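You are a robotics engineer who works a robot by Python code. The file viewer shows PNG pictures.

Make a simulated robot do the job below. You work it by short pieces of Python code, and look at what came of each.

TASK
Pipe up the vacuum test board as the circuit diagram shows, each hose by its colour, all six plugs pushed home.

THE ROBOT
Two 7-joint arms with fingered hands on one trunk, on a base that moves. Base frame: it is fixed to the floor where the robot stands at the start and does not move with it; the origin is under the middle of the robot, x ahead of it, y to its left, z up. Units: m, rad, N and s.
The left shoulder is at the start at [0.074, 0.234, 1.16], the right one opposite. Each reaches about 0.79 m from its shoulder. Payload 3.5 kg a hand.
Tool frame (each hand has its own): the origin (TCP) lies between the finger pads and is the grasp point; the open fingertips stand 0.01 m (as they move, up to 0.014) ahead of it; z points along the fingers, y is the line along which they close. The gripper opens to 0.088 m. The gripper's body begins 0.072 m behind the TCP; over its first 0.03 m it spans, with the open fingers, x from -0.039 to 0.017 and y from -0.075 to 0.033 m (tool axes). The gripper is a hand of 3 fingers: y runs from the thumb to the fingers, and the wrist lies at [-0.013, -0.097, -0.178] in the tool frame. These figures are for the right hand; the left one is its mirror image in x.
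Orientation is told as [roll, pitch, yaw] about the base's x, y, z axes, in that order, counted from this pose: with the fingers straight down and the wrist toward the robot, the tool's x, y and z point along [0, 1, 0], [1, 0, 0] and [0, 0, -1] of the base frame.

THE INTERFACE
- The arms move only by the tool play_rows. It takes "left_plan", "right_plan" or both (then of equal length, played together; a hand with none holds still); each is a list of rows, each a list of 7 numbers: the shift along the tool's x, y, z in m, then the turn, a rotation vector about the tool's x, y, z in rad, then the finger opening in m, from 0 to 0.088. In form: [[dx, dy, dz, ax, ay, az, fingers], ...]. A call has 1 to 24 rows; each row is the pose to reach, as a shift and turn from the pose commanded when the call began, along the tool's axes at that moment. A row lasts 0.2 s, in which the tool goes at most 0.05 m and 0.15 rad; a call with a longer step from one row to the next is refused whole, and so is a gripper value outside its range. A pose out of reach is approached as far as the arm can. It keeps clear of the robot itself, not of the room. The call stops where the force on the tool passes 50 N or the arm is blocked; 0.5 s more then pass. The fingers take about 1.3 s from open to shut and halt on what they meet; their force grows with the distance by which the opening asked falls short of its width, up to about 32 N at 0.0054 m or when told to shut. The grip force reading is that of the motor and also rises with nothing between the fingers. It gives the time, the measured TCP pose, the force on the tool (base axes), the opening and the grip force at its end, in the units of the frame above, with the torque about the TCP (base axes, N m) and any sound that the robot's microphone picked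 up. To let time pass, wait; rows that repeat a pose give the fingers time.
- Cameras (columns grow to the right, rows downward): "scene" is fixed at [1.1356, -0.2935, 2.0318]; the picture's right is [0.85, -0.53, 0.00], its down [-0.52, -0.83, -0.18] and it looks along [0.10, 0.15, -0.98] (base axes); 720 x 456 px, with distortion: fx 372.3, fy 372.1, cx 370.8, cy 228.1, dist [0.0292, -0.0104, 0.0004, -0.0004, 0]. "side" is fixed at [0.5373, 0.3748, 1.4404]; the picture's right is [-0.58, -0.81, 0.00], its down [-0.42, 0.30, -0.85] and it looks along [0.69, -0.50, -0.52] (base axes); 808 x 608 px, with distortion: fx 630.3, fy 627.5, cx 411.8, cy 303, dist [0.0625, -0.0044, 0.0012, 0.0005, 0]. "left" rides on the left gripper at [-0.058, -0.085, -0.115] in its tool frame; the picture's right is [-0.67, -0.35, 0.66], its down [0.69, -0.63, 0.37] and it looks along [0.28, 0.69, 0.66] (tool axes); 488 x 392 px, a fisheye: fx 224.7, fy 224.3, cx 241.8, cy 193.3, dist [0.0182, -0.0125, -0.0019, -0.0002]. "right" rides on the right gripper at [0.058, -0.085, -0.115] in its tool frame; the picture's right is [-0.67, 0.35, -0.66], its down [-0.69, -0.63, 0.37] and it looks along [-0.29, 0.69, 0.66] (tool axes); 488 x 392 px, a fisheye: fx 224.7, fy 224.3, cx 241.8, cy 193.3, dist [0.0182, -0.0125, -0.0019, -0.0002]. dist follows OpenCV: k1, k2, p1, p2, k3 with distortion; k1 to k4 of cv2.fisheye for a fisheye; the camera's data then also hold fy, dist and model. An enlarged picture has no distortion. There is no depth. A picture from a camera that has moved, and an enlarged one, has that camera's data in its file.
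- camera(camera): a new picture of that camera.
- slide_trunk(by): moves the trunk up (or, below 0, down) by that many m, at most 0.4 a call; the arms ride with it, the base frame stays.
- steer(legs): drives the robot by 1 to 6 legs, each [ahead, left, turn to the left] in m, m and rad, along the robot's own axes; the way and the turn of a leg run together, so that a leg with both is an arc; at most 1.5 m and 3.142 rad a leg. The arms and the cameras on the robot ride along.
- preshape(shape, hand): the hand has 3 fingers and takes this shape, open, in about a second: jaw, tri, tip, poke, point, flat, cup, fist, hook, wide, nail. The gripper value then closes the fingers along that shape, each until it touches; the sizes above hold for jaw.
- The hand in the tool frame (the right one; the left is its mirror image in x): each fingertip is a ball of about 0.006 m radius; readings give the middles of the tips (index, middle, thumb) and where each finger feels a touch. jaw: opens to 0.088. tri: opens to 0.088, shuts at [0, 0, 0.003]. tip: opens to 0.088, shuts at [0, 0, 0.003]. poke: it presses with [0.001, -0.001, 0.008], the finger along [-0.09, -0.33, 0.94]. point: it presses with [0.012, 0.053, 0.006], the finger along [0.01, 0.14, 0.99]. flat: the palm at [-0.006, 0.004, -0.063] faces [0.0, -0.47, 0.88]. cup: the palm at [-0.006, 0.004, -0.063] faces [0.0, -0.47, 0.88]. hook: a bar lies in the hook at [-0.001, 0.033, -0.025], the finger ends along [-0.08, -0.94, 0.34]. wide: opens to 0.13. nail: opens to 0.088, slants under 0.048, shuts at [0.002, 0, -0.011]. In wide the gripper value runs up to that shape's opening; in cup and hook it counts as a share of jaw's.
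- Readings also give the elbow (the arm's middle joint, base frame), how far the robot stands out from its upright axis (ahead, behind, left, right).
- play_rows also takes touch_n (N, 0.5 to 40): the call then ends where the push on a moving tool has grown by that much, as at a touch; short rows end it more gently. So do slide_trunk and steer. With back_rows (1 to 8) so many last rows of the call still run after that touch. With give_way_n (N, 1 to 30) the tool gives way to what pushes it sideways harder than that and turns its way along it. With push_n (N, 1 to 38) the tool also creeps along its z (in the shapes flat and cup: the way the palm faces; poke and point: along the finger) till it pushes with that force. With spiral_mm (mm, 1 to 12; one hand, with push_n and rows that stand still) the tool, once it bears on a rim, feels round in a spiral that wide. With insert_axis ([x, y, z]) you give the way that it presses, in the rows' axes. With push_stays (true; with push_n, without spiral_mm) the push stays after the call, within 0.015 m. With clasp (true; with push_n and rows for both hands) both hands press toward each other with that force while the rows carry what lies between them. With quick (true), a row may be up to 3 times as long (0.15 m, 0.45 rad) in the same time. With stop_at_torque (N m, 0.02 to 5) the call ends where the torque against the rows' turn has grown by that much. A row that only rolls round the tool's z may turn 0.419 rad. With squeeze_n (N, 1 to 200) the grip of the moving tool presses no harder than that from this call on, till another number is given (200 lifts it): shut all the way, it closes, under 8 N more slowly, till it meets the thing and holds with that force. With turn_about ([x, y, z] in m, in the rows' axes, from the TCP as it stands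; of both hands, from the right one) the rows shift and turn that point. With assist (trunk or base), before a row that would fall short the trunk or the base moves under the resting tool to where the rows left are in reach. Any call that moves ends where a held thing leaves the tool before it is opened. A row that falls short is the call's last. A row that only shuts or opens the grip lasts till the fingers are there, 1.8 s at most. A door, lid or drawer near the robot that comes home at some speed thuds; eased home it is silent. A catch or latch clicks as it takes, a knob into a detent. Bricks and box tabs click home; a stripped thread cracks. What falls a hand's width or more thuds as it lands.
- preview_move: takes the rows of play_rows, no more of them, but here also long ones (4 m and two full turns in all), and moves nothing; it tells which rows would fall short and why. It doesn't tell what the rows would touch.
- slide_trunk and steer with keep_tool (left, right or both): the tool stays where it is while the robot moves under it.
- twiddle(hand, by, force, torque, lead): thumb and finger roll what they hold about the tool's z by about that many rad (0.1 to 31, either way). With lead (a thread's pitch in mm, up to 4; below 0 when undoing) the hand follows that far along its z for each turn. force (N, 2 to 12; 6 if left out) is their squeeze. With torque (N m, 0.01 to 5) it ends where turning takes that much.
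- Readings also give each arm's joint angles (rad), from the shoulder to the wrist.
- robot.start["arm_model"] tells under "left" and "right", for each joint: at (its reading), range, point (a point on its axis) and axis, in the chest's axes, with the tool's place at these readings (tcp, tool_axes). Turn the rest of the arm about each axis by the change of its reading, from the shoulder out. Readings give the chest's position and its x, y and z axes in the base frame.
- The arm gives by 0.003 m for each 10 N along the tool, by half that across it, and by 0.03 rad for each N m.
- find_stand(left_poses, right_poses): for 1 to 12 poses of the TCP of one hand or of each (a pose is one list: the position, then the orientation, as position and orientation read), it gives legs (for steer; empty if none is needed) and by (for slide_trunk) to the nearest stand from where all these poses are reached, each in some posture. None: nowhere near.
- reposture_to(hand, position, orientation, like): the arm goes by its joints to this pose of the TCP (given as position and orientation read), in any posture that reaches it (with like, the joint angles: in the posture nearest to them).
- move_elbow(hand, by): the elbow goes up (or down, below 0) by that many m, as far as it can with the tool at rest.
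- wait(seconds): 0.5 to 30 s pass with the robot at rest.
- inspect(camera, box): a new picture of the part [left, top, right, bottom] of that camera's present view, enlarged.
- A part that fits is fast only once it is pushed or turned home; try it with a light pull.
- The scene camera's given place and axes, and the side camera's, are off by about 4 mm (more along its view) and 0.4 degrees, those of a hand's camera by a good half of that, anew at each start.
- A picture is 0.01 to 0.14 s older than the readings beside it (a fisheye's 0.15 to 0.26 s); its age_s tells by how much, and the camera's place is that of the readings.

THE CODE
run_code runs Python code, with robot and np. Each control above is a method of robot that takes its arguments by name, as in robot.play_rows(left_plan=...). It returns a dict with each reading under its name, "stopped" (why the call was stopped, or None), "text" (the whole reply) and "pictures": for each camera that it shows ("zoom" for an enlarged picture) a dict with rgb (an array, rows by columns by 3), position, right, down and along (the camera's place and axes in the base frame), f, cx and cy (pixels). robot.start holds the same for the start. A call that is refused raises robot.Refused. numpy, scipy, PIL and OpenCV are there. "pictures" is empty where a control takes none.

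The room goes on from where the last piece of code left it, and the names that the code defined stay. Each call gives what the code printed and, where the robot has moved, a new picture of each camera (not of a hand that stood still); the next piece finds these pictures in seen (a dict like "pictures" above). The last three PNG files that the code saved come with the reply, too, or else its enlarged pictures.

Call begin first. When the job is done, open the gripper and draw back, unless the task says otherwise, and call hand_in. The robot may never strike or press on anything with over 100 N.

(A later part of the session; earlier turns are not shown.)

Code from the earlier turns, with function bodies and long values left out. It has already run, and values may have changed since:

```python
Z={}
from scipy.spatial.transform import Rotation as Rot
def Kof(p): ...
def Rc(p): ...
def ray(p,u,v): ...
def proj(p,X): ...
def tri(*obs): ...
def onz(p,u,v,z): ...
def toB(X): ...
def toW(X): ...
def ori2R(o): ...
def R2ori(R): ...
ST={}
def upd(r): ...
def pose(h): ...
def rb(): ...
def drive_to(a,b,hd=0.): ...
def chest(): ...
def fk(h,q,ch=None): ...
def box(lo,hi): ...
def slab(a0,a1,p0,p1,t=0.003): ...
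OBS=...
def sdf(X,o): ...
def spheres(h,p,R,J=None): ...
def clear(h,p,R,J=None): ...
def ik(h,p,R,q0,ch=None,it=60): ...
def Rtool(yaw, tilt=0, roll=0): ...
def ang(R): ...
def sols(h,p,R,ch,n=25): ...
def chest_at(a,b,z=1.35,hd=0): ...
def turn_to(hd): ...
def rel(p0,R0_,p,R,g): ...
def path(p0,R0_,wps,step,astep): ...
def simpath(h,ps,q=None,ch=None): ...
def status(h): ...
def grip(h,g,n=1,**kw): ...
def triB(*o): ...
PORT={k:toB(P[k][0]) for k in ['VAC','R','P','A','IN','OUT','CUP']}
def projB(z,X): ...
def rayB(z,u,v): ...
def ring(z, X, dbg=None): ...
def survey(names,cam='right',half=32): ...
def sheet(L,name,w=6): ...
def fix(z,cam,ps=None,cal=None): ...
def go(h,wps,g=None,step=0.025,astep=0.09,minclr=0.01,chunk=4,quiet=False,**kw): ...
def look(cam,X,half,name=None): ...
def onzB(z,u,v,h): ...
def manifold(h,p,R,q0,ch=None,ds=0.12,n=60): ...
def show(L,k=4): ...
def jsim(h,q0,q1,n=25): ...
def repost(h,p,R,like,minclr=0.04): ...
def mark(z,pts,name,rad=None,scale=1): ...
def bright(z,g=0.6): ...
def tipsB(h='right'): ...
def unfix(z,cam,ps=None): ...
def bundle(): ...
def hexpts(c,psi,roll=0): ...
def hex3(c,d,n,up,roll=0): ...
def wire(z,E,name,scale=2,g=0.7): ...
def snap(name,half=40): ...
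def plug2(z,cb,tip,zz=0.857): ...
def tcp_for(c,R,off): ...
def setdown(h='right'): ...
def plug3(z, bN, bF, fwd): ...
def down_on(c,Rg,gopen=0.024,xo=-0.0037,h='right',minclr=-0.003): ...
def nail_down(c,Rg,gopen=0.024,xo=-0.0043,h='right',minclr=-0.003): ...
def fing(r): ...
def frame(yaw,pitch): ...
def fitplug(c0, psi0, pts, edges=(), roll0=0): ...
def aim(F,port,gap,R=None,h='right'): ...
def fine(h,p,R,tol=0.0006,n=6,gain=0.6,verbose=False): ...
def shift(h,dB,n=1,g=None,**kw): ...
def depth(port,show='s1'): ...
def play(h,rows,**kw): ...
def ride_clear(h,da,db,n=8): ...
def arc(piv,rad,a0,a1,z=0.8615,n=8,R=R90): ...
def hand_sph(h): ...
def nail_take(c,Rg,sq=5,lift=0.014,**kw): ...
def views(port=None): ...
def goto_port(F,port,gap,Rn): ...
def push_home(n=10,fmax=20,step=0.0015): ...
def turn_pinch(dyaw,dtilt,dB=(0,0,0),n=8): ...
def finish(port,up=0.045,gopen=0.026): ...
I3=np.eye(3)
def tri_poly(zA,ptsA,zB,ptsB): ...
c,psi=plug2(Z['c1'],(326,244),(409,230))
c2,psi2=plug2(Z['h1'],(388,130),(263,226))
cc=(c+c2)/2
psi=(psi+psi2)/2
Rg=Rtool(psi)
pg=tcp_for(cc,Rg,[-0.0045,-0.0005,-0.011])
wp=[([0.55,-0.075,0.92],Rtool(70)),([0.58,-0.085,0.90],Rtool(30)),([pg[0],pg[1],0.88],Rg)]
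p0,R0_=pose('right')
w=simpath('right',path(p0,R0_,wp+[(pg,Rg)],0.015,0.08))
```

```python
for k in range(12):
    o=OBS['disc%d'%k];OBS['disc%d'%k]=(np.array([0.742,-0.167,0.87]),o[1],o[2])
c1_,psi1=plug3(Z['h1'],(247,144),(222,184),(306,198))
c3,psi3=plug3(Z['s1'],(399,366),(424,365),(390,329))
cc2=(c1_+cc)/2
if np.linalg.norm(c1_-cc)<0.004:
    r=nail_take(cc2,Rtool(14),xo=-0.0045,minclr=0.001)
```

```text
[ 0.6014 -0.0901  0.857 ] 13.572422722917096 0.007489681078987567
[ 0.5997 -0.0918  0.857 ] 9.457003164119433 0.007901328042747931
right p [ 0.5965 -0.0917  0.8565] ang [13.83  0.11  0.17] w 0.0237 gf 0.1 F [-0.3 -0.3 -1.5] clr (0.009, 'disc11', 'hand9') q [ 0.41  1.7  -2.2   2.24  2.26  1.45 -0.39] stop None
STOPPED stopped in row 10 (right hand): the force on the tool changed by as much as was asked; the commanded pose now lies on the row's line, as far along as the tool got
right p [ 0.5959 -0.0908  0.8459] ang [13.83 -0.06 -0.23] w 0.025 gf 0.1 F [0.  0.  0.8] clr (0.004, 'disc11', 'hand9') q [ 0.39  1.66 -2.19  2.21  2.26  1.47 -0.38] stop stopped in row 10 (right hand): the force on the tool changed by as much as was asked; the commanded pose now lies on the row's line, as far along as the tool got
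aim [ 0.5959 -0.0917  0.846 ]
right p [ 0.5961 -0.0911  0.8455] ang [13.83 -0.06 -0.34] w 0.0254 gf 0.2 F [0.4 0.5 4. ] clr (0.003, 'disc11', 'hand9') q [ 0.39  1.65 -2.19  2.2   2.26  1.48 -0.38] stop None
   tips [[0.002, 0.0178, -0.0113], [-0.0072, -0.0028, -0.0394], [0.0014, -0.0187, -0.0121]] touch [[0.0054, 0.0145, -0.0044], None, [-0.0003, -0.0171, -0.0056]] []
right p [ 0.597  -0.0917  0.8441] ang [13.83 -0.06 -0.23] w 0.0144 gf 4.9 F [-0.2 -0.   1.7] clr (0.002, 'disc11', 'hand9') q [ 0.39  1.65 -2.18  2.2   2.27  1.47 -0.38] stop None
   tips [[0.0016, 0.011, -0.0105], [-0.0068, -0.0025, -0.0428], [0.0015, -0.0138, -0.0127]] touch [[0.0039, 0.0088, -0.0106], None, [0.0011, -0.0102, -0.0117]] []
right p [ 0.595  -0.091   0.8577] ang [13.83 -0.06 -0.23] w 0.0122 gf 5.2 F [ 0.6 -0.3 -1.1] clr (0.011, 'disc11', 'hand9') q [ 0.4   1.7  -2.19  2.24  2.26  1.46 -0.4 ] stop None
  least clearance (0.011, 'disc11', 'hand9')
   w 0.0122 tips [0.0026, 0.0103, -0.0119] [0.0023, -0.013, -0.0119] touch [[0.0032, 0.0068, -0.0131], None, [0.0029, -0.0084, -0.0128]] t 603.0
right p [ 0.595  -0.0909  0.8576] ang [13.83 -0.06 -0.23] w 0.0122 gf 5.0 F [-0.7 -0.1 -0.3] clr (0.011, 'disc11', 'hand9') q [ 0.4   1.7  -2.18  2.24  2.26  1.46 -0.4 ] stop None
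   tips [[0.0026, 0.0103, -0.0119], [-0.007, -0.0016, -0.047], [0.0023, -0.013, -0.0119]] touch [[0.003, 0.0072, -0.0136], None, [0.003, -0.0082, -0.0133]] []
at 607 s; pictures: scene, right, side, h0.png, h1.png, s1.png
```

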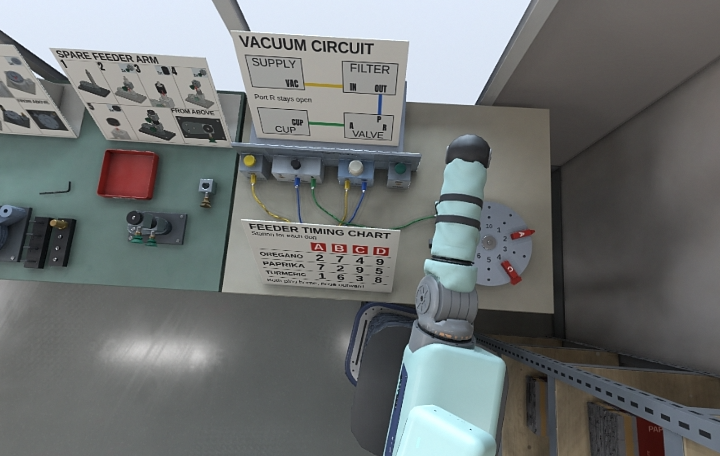

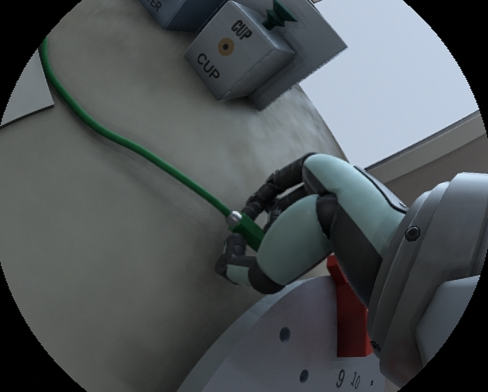

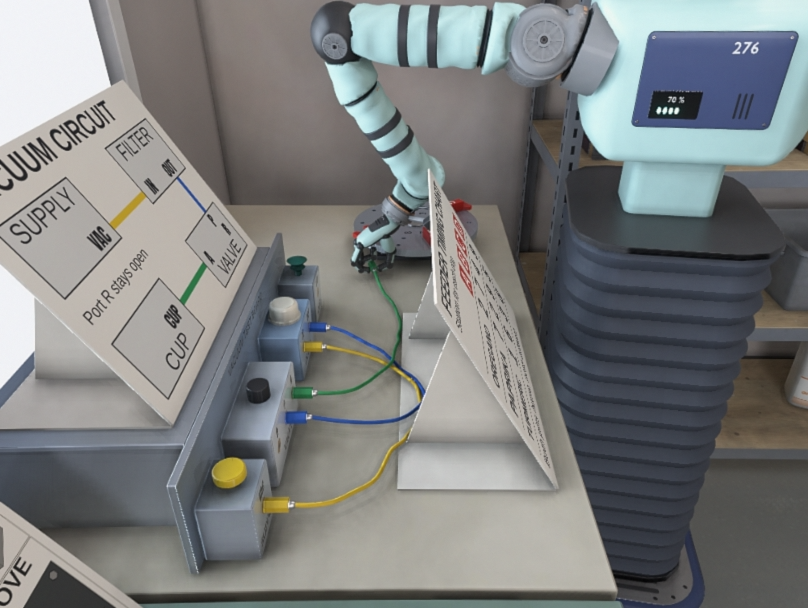

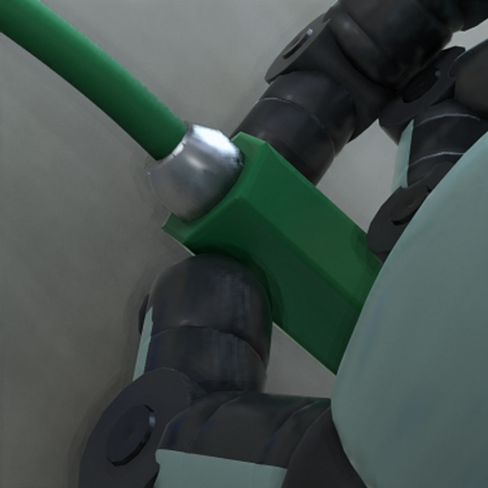

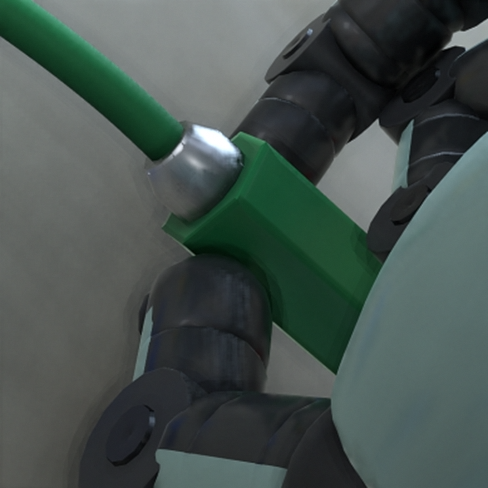

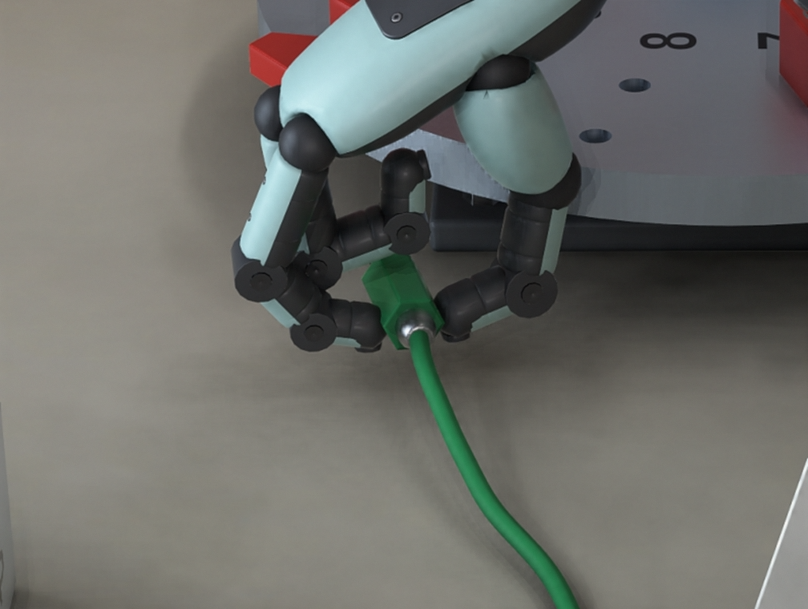

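```python
wp=[([0.565,-0.085,0.856],Rtool(28)),([0.52,-0.08,0.856],Rtool(55)),([0.485,-0.07,0.858],Rtool(78))]
p0,R0_=pose('right');print(simpath('right',path(p0,R0_,wp,0.008,0.06)))
for w in wp:
    r=go('right',[w],step=0.007,astep=0.055,chunk=6,minclr=0.005)
    if r: fing(r)
    else: break
upd(robot.wait(seconds=1.0))
look('right',tipsB()[[0,2]].mean(0),40,'h1');look('side',[0.38,-0.1,0.87],90,'s1');look('side',tipsB()[[0,2]].mean(0),40,'s2')
```

```text
((0.014, 'disc11', 'hand9'), 0, array([ 0.57,  1.82, -2.11,  1.98,  1.65,  0.79, -0.46]))
right p [ 0.5671 -0.0857  0.8545] ang [28.33 -0.11  0.06] w 0.0122 gf 5.0 F [ 0.8  1.3 -0.6] clr (0.028, 'disc11', 'hand9') q [ 0.37  1.74 -2.11  2.21  2.15  1.34 -0.51] stop None
  least clearance (0.028, 'disc11', 'hand9')
   w 0.0122 tips [0.0026, 0.0103, -0.0119] [0.0023, -0.013, -0.0119] touch [[0.0028, 0.0074, -0.0128], None, [0.0015, -0.0084, -0.0133]] t 608.5
right p [ 0.5196 -0.0809  0.8551] ang [54.97 -0.34  0.06] w 0.0122 gf 4.8 F [ 0.3 -0.  -0.2] clr (0.046, 'cup', 'hand8') q [ 0.42  1.8  -2.06  2.13  1.95  1.07 -0.6 ] stop None
  least clearance (0.046, 'cup', 'hand8')
   w 0.0122 tips [0.0026, 0.0103, -0.0119] [0.0023, -0.013, -0.0119] touch [[0.0025, 0.0072, -0.0136], None, [0.0023, -0.0088, -0.0129]] t 611.3
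right p [ 0.4865 -0.0714  0.8595] ang [78.29  0.17  0.34] w 0.0121 gf 5.2 F [ 0.5 -0.3 -0.6] clr (0.047, 'cup', 'hand5') q [ 0.46  1.84 -2.    2.    1.63  0.77 -0.45] stop None
  least clearance (0.045, 'cup', 'hand8')
   w 0.0121 tips [0.0026, 0.0103, -0.0119] [0.0023, -0.013, -0.0119] touch [[0.0027, 0.006, -0.0128], None, [0.0031, -0.0084, -0.0141]] t 613.8
at 615 s; pictures: scene, right, side, h1.png, s1.png, s2.png
```

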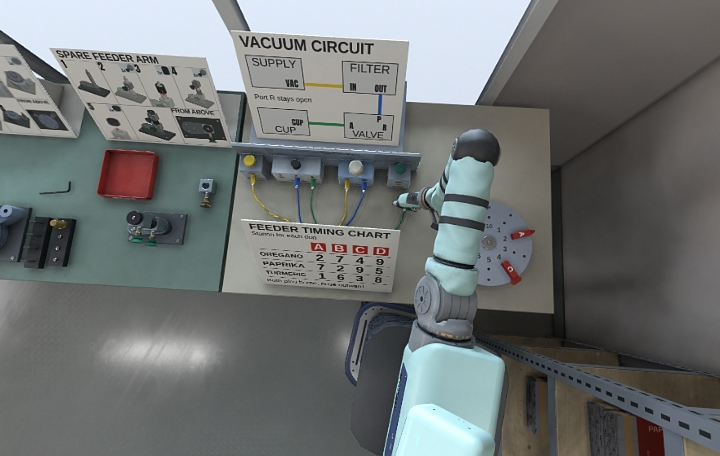

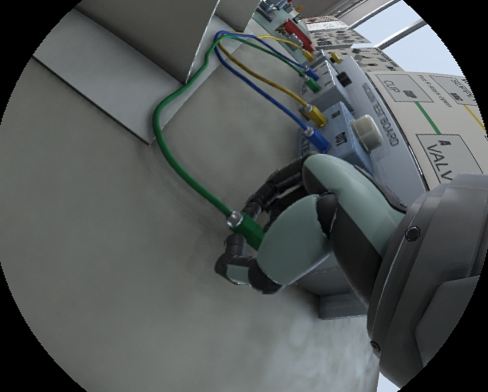

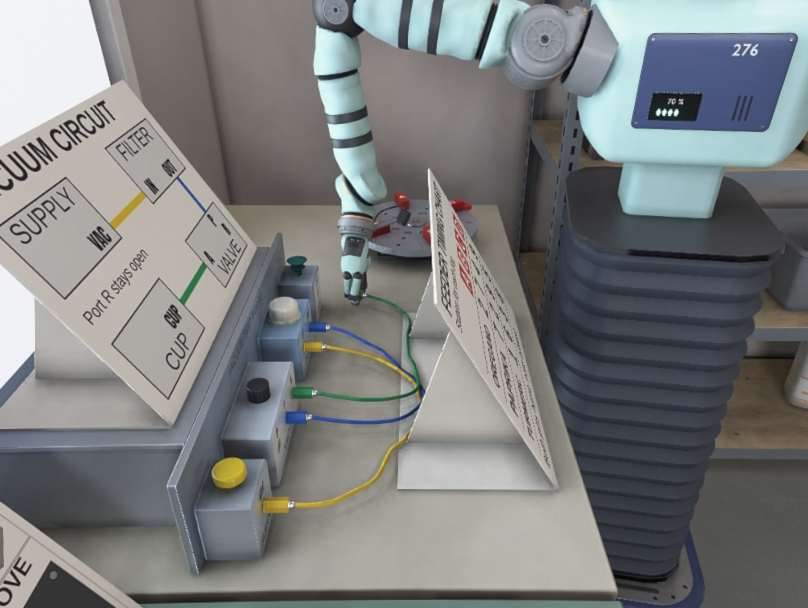

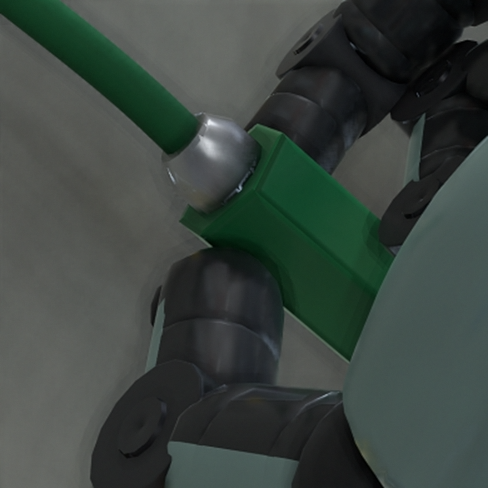

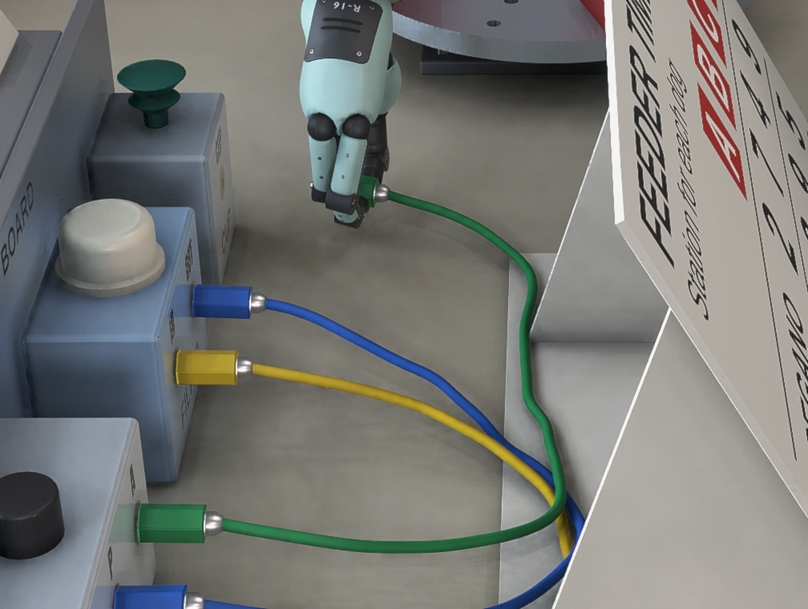

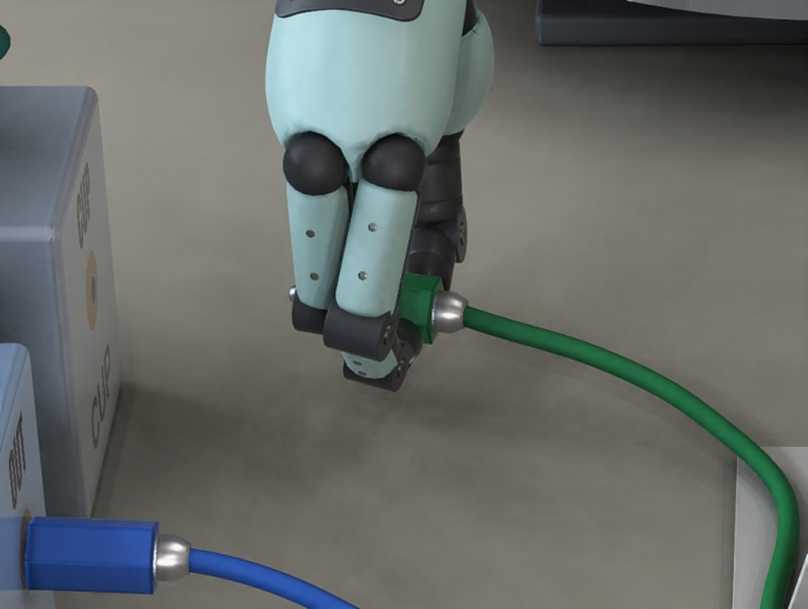

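```python
p,R=pose('right')
go('right',[([p[0],p[1],0.851],R)],step=0.003,minclr=0.003)
for sq in(6.5,8,10):
    r=play('right',[[0,0,0,0,0,0,0.0]]*12,squeeze_n=sq)
    look('right',tipsB()[[0,2]].mean(0),40,'h%d'%sq)
    if ST['right_gripper_width']<0.0105 or r['stopped']: break
```

```text
right p [ 0.4857 -0.0709  0.8519] ang [78.24  0.11  0.23] w 0.0117 gf 4.7 F [ 0.4  0.2 -0.2] clr (0.046, 'cup', 'hand5') q [ 0.45  1.82 -2.    1.98  1.64  0.79 -0.46] stop None
  least clearance (0.046, 'cup', 'hand5')
right p [ 0.4858 -0.071   0.852 ] ang [78.29  0.11  0.34] w 0.0 gf 6.3 F [ 0.3 -0.4 -0.6] clr (0.046, 'cup', 'hand5') q [ 0.45  1.82 -2.    1.98  1.64  0.79 -0.46] stop None
   tips [[0.0041, 0.0038, -0.0107], [-0.0082, -0.0019, -0.0482], [0.0029, -0.0067, -0.0118]] touch [[0.0028, -0.0011, -0.0129], [-0.0058, -0.0018, -0.0282], [0.0025, -0.0045, -0.0155]] []
at 619 s; pictures: scene, right, side, h6.png
```

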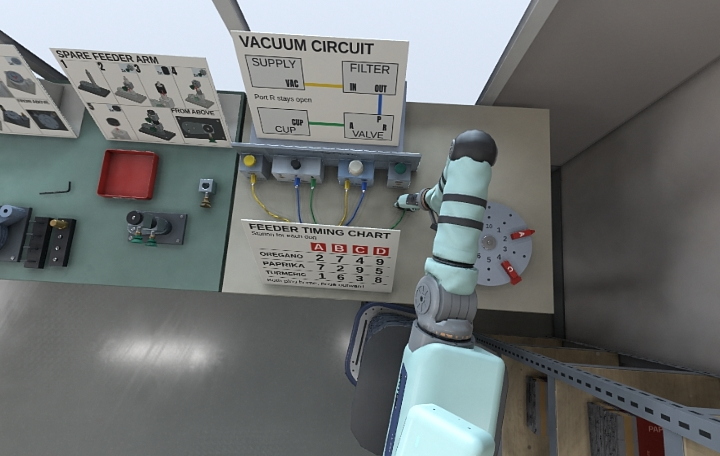

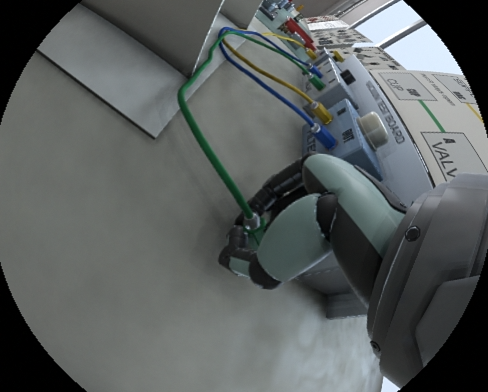

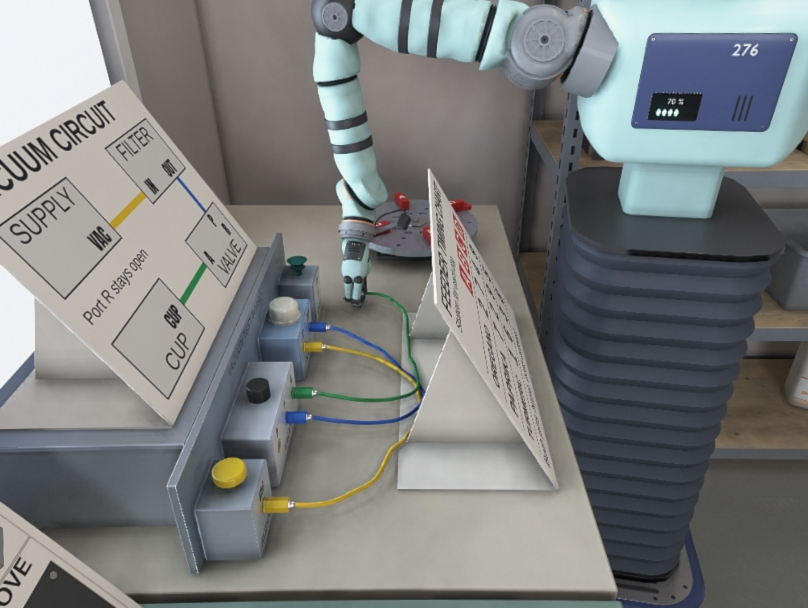

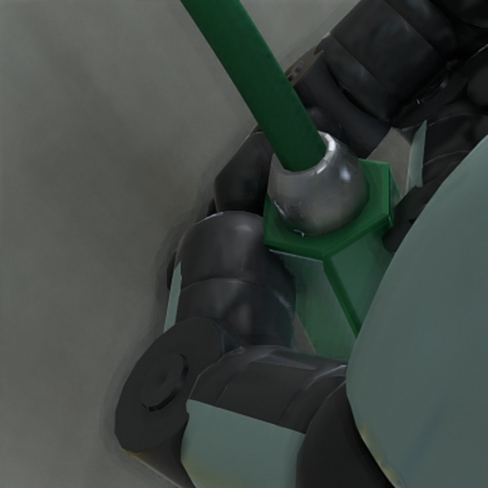

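```python
p,R=pose('right')
go('right',[([p[0],p[1],0.8475],R)],step=0.0015,minclr=0.003,touch_n=2)
play('right',[[0,0,0,0,0,0,g] for g in(0.006,0.012,0.018,0.024,0.028,0.028)],squeeze_n=5)
p,R=pose('right')
r=go('right',[([p[0],p[1],0.88],R)],step=0.004,chunk=10,minclr=0.003)
upd(robot.wait(seconds=0.7))
look('right',[0.485,-0.065,0.857],50,'h1');look('side',[0.485,-0.065,0.86],40,'s1')
```

```text
right p [ 0.4857 -0.0697  0.8463] ang [78.29  0.11  0.34] w 0.0 gf 6.5 F [0.5 0.2 0. ] clr (0.045, 'cup', 'hand5') q [ 0.45  1.8  -1.99  1.96  1.64  0.79 -0.46] stop None
  least clearance (0.045, 'cup', 'hand5')
right p [ 0.4858 -0.0699  0.8463] ang [78.29  0.11  0.34] w 0.0273 gf 0.0 F [ 0.8 -1.1  0.6] clr (0.045, 'cup', 'hand5') q [ 0.45  1.8  -1.99  1.96  1.64  0.79 -0.46] stop None
   tips [[0.0003, 0.0194, -0.0098], [-0.0079, -0.0035, -0.0391], [0.0009, -0.021, -0.0117]] touch None []
right p [ 0.487  -0.0693  0.8801] ang [78.29  0.11  0.34] w 0.0276 gf 0.0 F [ 0.8  0.2 -0.3] clr (0.045, 'cup', 'hand8') q [ 0.47  1.92 -1.97  2.05  1.62  0.73 -0.43] stop None
  least clearance (0.045, 'cup', 'hand8')
at 625 s; pictures: scene, right, side, h1.png, s1.png
```

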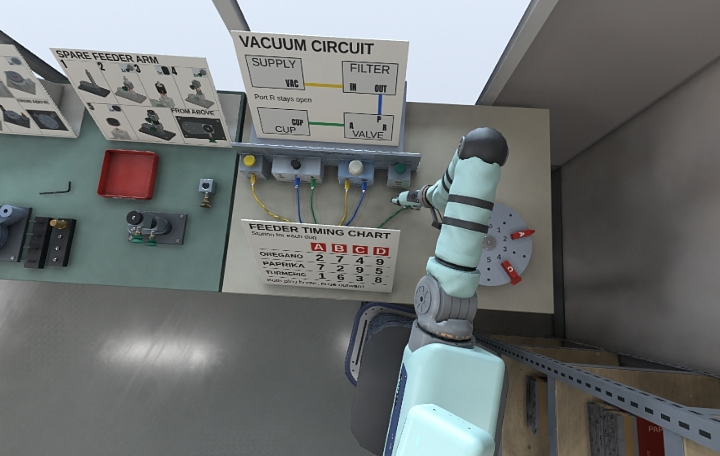

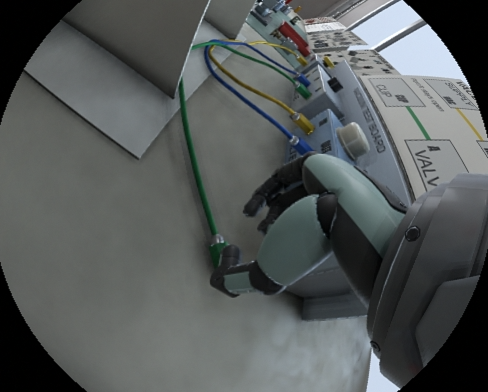

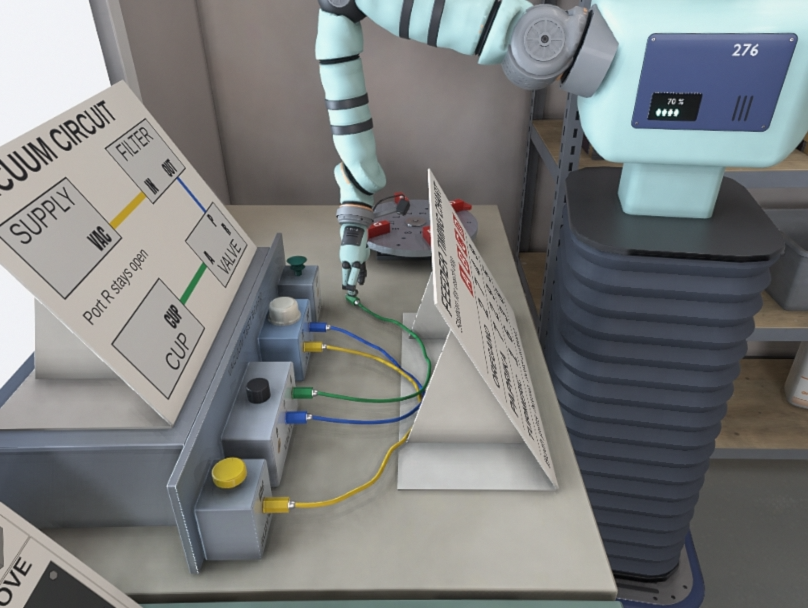

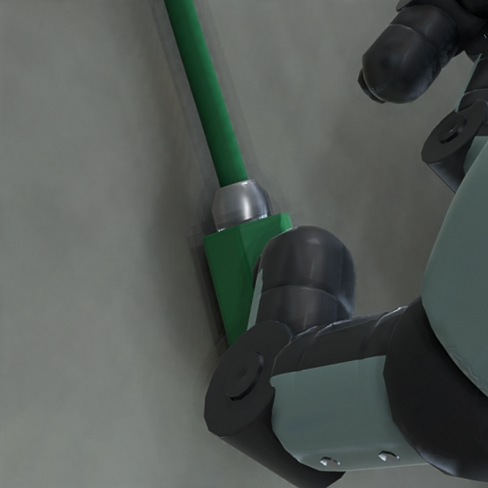

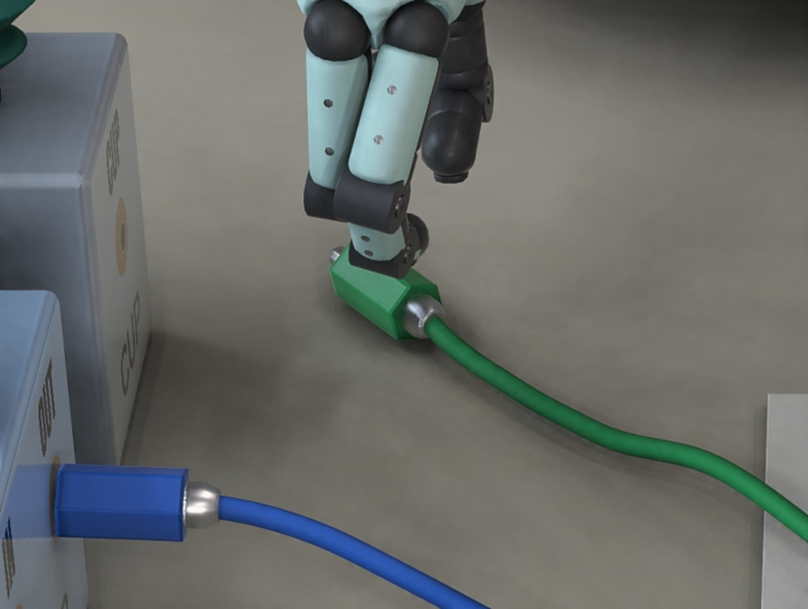

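```python
c,psi=plug2(Z['s1'],(432,323),(331,254))
Rg=Rtool(psi);pg=tcp_for(c,Rg,[-0.0045,-0.0005,-0.011]);print(pg,clear('right',pg,Rg))
r=go('right',[([pg[0],pg[1],0.88],Rg)],g=0.024,step=0.01,astep=0.07,chunk=5,minclr=0.004)
upd(robot.wait(seconds=0.6))
look('right',c,42,'h1');look('side',c+[0,0,0.01],35,'s1')
```

```text
len 0.0415001315375132 c [ 0.4965 -0.0588  0.857 ] psi 39.67819072039621
[ 0.4927 -0.0613  0.846 ] (0.021, 'cup', 'hand8')
right p [ 0.4929 -0.0602  0.8793] ang [39.9   0.   -0.29] w 0.0254 gf 0.0 F [ 0.2 -0.7 -0.6] clr (0.02, 'cup', 'hand8') q [ 0.48  1.89 -1.96  2.22  2.3   1.02 -0.64] stop None
  least clearance (0.02, 'cup', 'hand8')
at 628 s; pictures: scene, right, side, h1.png, s1.png
```

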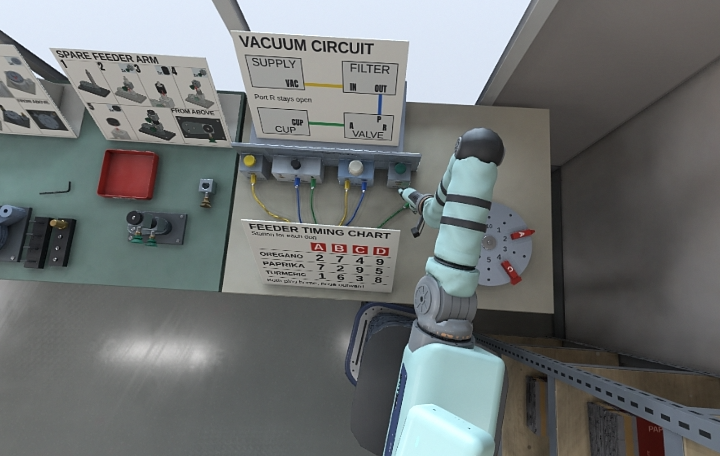

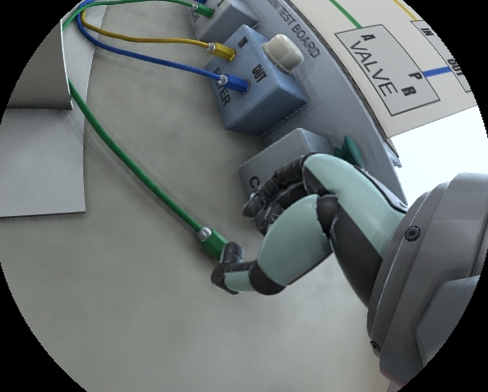

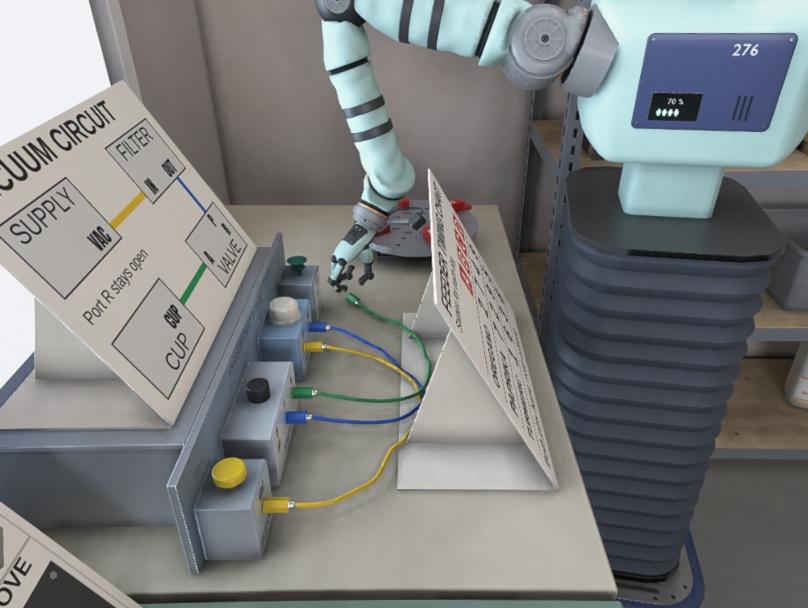

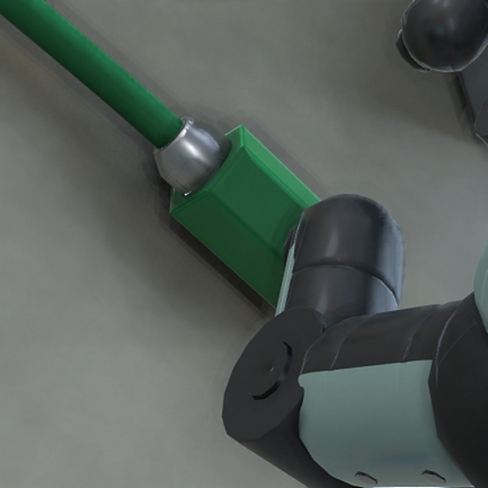

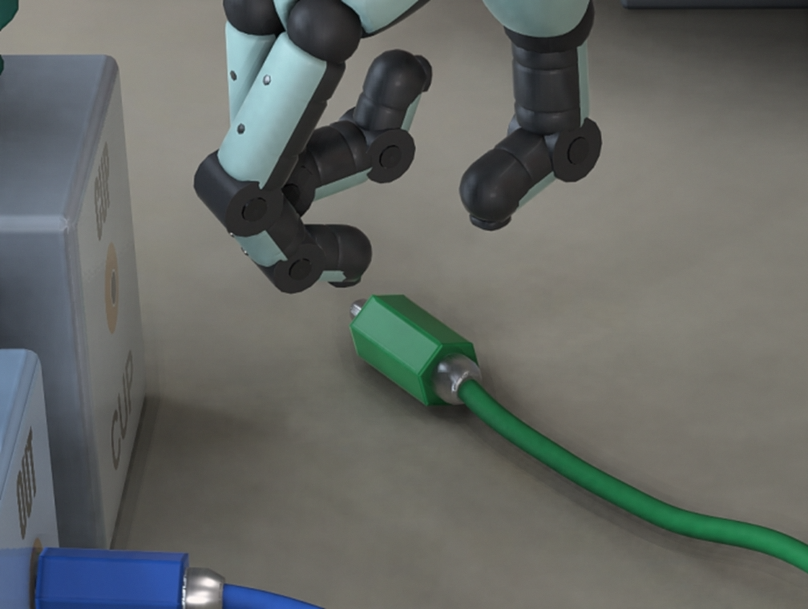

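```python
c1_,psi1=plug3(Z['s1'],(441,345),(474,343),(373,296))
cc=(c+c1_)/2
r=nail_take(cc,Rtool(39.5),xo=-0.0045,minclr=0.003,lift=0.010)
```

```text
[ 0.4976 -0.0609  0.857 ] 38.13415382221576 0.006781186186301147
right p [ 0.4937 -0.0609  0.8567] ang [39.16  0.11 -0.06] w 0.0254 gf 0.0 F [ 0.1  0.3 -1. ] clr (0.02, 'cup', 'hand8') q [ 0.46  1.8  -1.96  2.16  2.3   1.07 -0.62] stop None
STOPPED stopped in row 9 (right hand): the force on the tool changed by as much as was asked; the commanded pose now lies on the row's line, as far along as the tool got
right p [ 0.4919 -0.0624  0.8465] ang [39.16  0.   -0.06] w 0.0254 gf 0.1 F [0.4 0.4 0.2] clr (0.022, 'cup', 'hand8') q [ 0.54  1.75 -2.06  2.13  2.28  1.09 -0.6 ] stop stopped in row 9 (right hand): the force on the tool changed by as much as was asked; the commanded pose now lies on the row's line, as far along as the tool got
aim [ 0.4933 -0.0623  0.846 ]
right p [ 0.4926 -0.0624  0.8459] ang [39.68  0.   -0.  ] w 0.0254 gf 0.0 F [ 0.5 -0.   2.4] clr (0.022, 'cup', 'hand8') q [ 0.54  1.75 -2.06  2.12  2.28  1.09 -0.6 ] stop None
   tips [[0.0014, 0.0179, -0.0114], [-0.0079, -0.0035, -0.0391], [0.0009, -0.0189, -0.0119]] touch [[0.0051, 0.015, -0.0046], [-0.0085, 0.0009, -0.0191], None] []
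right p [ 0.4933 -0.0623  0.8447] ang [39.68  0.11 -0.11] w 0.0108 gf 4.6 F [0.  1.1 4.6] clr (0.022, 'cup', 'hand8') q [ 0.54  1.75 -2.06  2.12  2.27  1.09 -0.6 ] stop None
   tips [[0.0033, 0.0086, -0.011], [-0.0064, -0.0026, -0.0465], [0.0023, -0.0129, -0.0118]] touch [[0.0043, 0.0081, -0.0092], None, [0.0013, -0.0082, -0.0125]] []
right p [ 0.492  -0.063   0.8545] ang [39.68  0.   -0.  ] w 0.0103 gf 4.0 F [ 0.1 -0.2 -0.4] clr (0.023, 'cup', 'hand8') q [ 0.54  1.78 -2.06  2.14  2.28  1.07 -0.61] stop None
  least clearance (0.023, 'cup', 'hand8')
   w 0.0103 tips [0.0038, 0.0103, -0.0104] [0.0023, -0.0129, -0.0118] touch [[0.003, 0.0057, -0.0111], None, [0.0015, -0.0075, -0.0114]] t 636.1
right p [ 0.492  -0.063   0.8543] ang [39.68  0.   -0.  ] w 0.0101 gf 4.8 F [-0.7  0.4  0.2] clr (0.023, 'cup', 'hand8') q [ 0.54  1.78 -2.06  2.14  2.28  1.07 -0.61] stop None
   tips [[0.0038, 0.0103, -0.0104], [-0.0071, -0.0036, -0.0483], [0.0023, -0.0129, -0.0118]] touch [[0.0035, 0.0067, -0.0104], None, [0.002, -0.0084, -0.0108]] []
at 640 s; pictures: scene, right, side, h0.png, h1.png, s1.png
```

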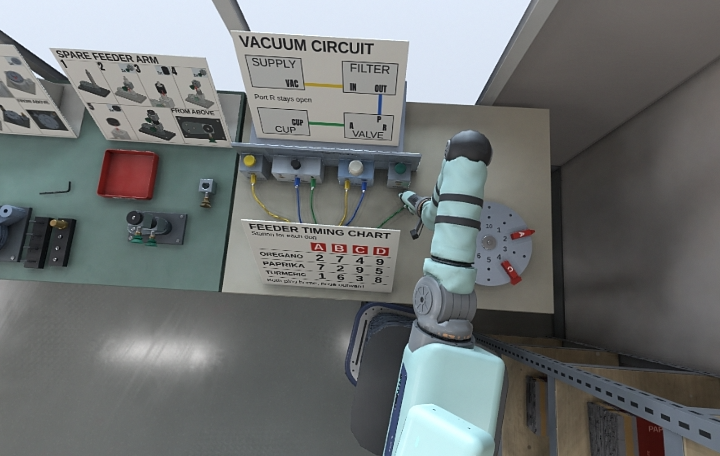

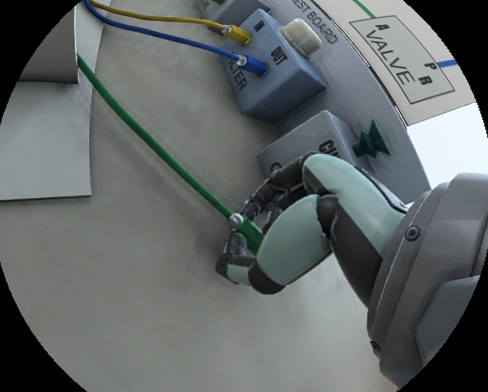

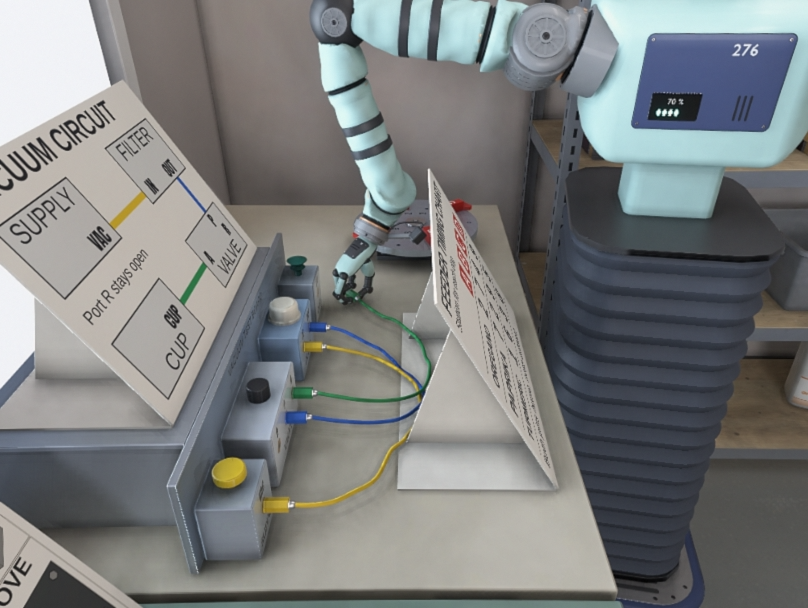

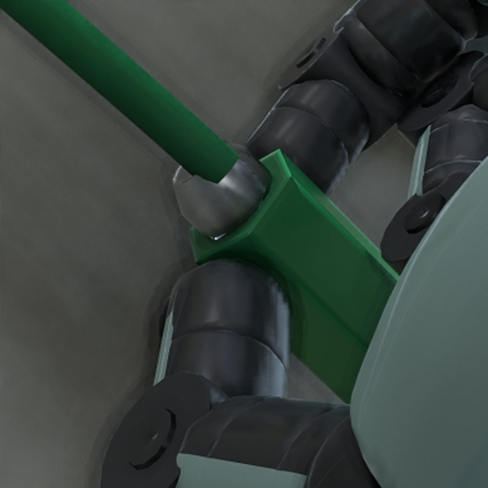

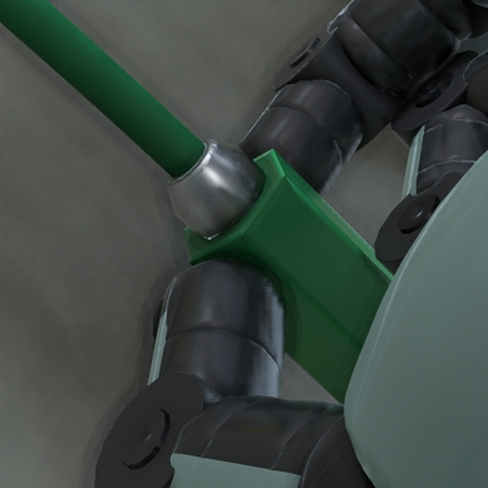

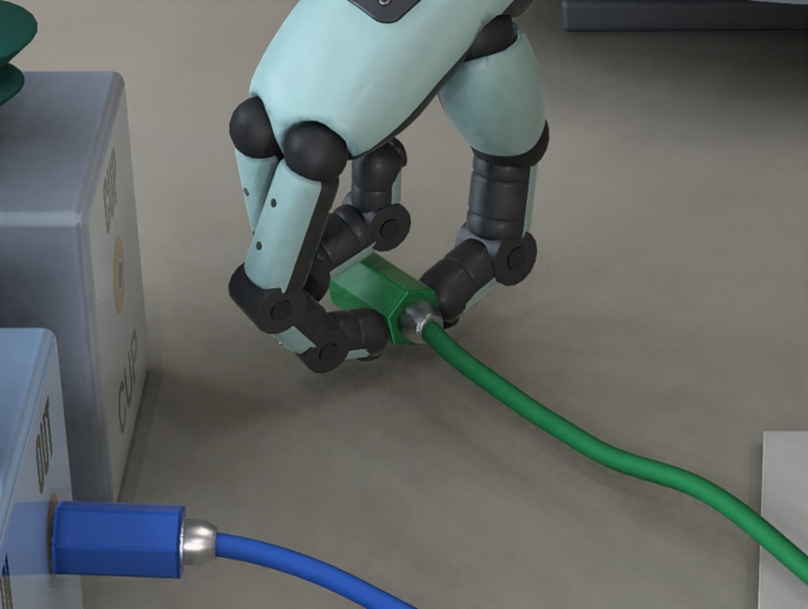

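```python
wp=[([0.475,-0.058,0.866],Rtool(70)),([0.4573,-0.045,0.883],Rtool(92))]
p0,R0_=pose('right');print(simpath('right',path(p0,R0_,wp,0.008,0.06)))
r=go('right',wp,step=0.005,astep=0.055,chunk=6,minclr=0.003)
if r: fing(r)
upd(robot.wait(seconds=0.5))
views('CUP')
```

```text
((0.023, 'cup', 'hand8'), 0, array([ 0.58,  1.91, -1.97,  1.9 ,  1.2 ,  0.58, -0.08]))
right p [ 0.4568 -0.0459  0.8821] ang [92.04 -0.29  0.17] w 0.0101 gf 5.6 F [-0.2 -0.3 -0.2] clr (0.027, 'k4', 'hand4') q [ 0.55  1.92 -1.94  1.9   1.2   0.59 -0.09] stop None
  least clearance (0.027, 'cup', 'hand8')
   w 0.0101 tips [0.0031, 0.009, -0.0109] [0.0031, -0.0127, -0.0127] touch [[0.0035, 0.0064, -0.0115], None, [0.0028, -0.008, -0.0112]] t 644.6
port px side [257.2913 304.7879]
at 645 s; pictures: scene, right, side, h1.png, s1.png, c1.png
```

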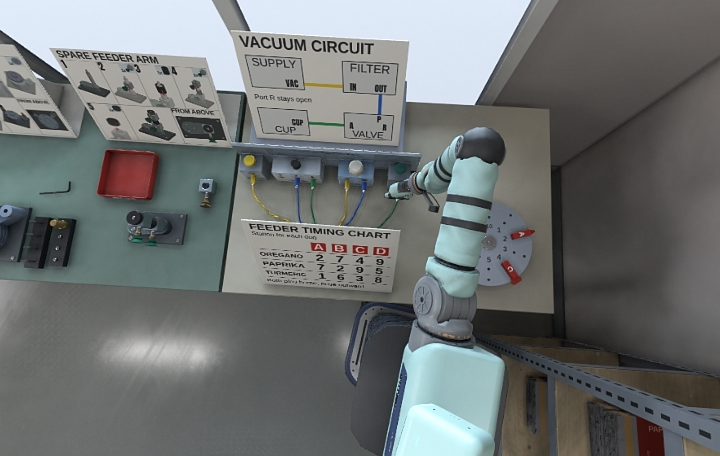

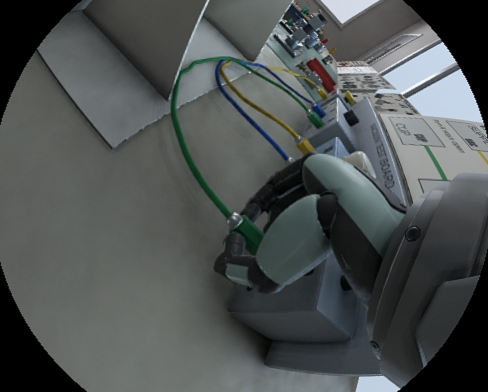

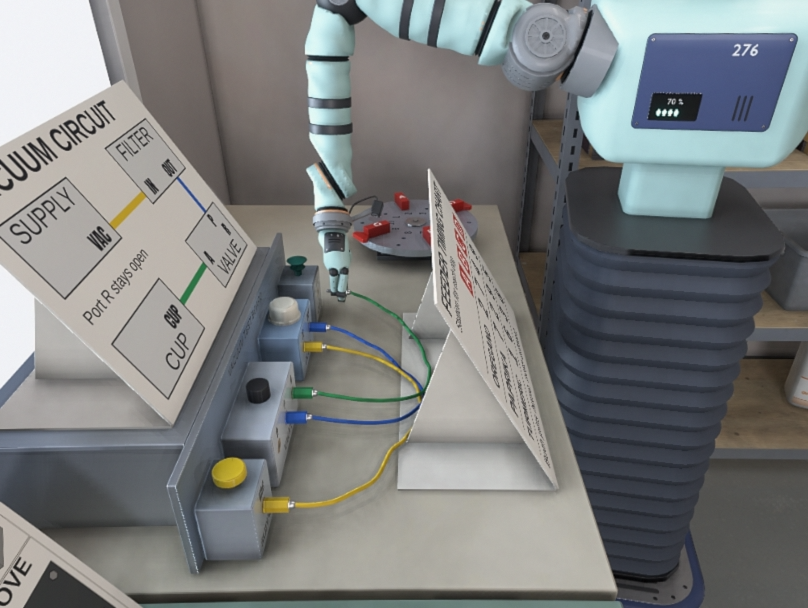

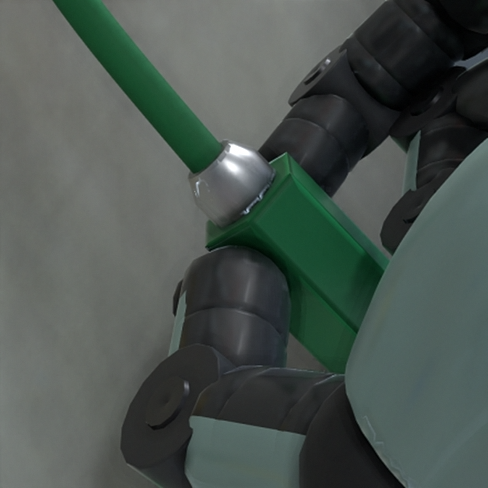

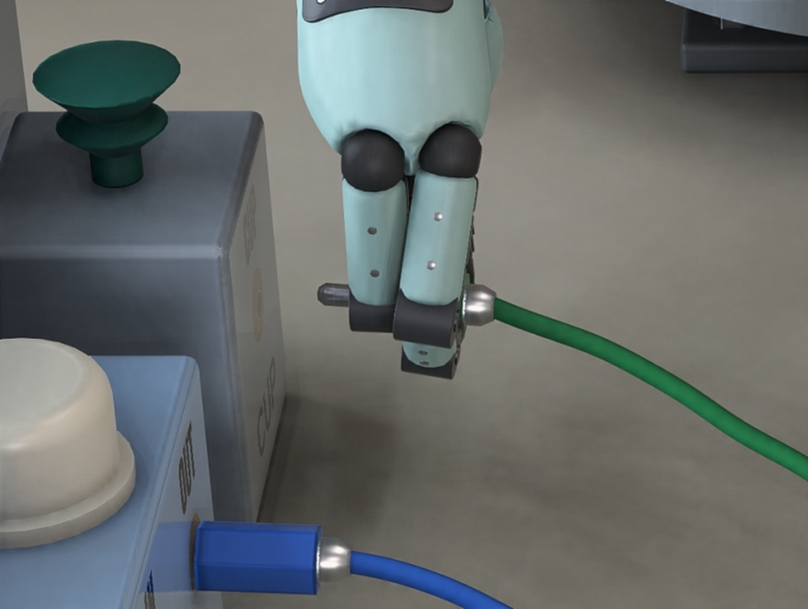

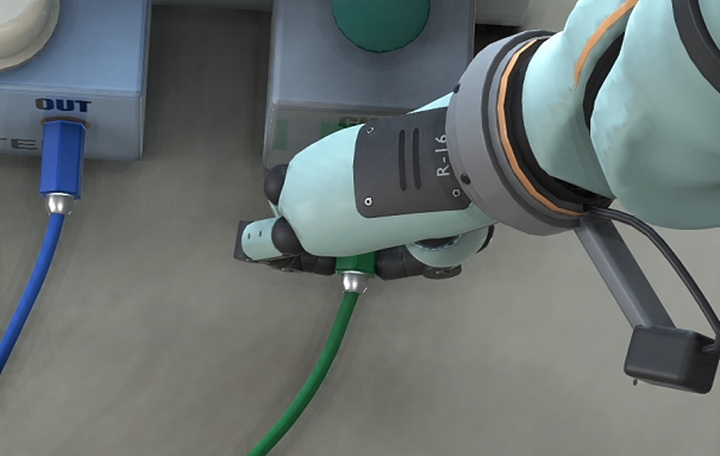

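```python
F=fitplug(np.array([0.4573,-0.04,0.895]),90,[(Z['h1'],(208,158),-0.0203),(Z['s1'],(494,306),-0.0203),(Z['c1'],(352,291),-0.0203),(Z['s1'],(317,294),0.021)],[(Z['h1'],(252,225),(357,330)),(Z['h1'],(290,174),(383,277))])
hy=92-(F['yaw']-90.5);print(hy,PORT['CUP'])
if 84<hy<100 and abs(F['pitch'])<7:
    r=goto_port(F,'CUP',0.0035,Rtool(hy,0))
    upd(robot.wait(seconds=0.5))
    views('CUP')
```

```text
c [ 0.4575 -0.0392  0.896 ] yaw,pitch,roll [86.4  1.8 15.6] tip [ 0.4588 -0.0172  0.8967] cost 5.4
96.09171096387202 [ 0.4573 -0.0039  0.8948]
aim [ 0.4573 -0.0362  0.8802]
right p [ 0.4584 -0.0329  0.8808] ang [96.46  0.23  0.17] w 0.0101 gf 5.2 F [-0.7  0.4 -0.6] clr (0.012, 'k4', 'hand4') q [ 0.54  1.9  -1.93  1.82  1.    0.62  0.05] stop None
  least clearance (0.012, 'k4', 'hand4')
port px side [314.5502 312.1129]
at 647 s; pictures: scene, right, side, h1.png, s1.png, c1.png
```

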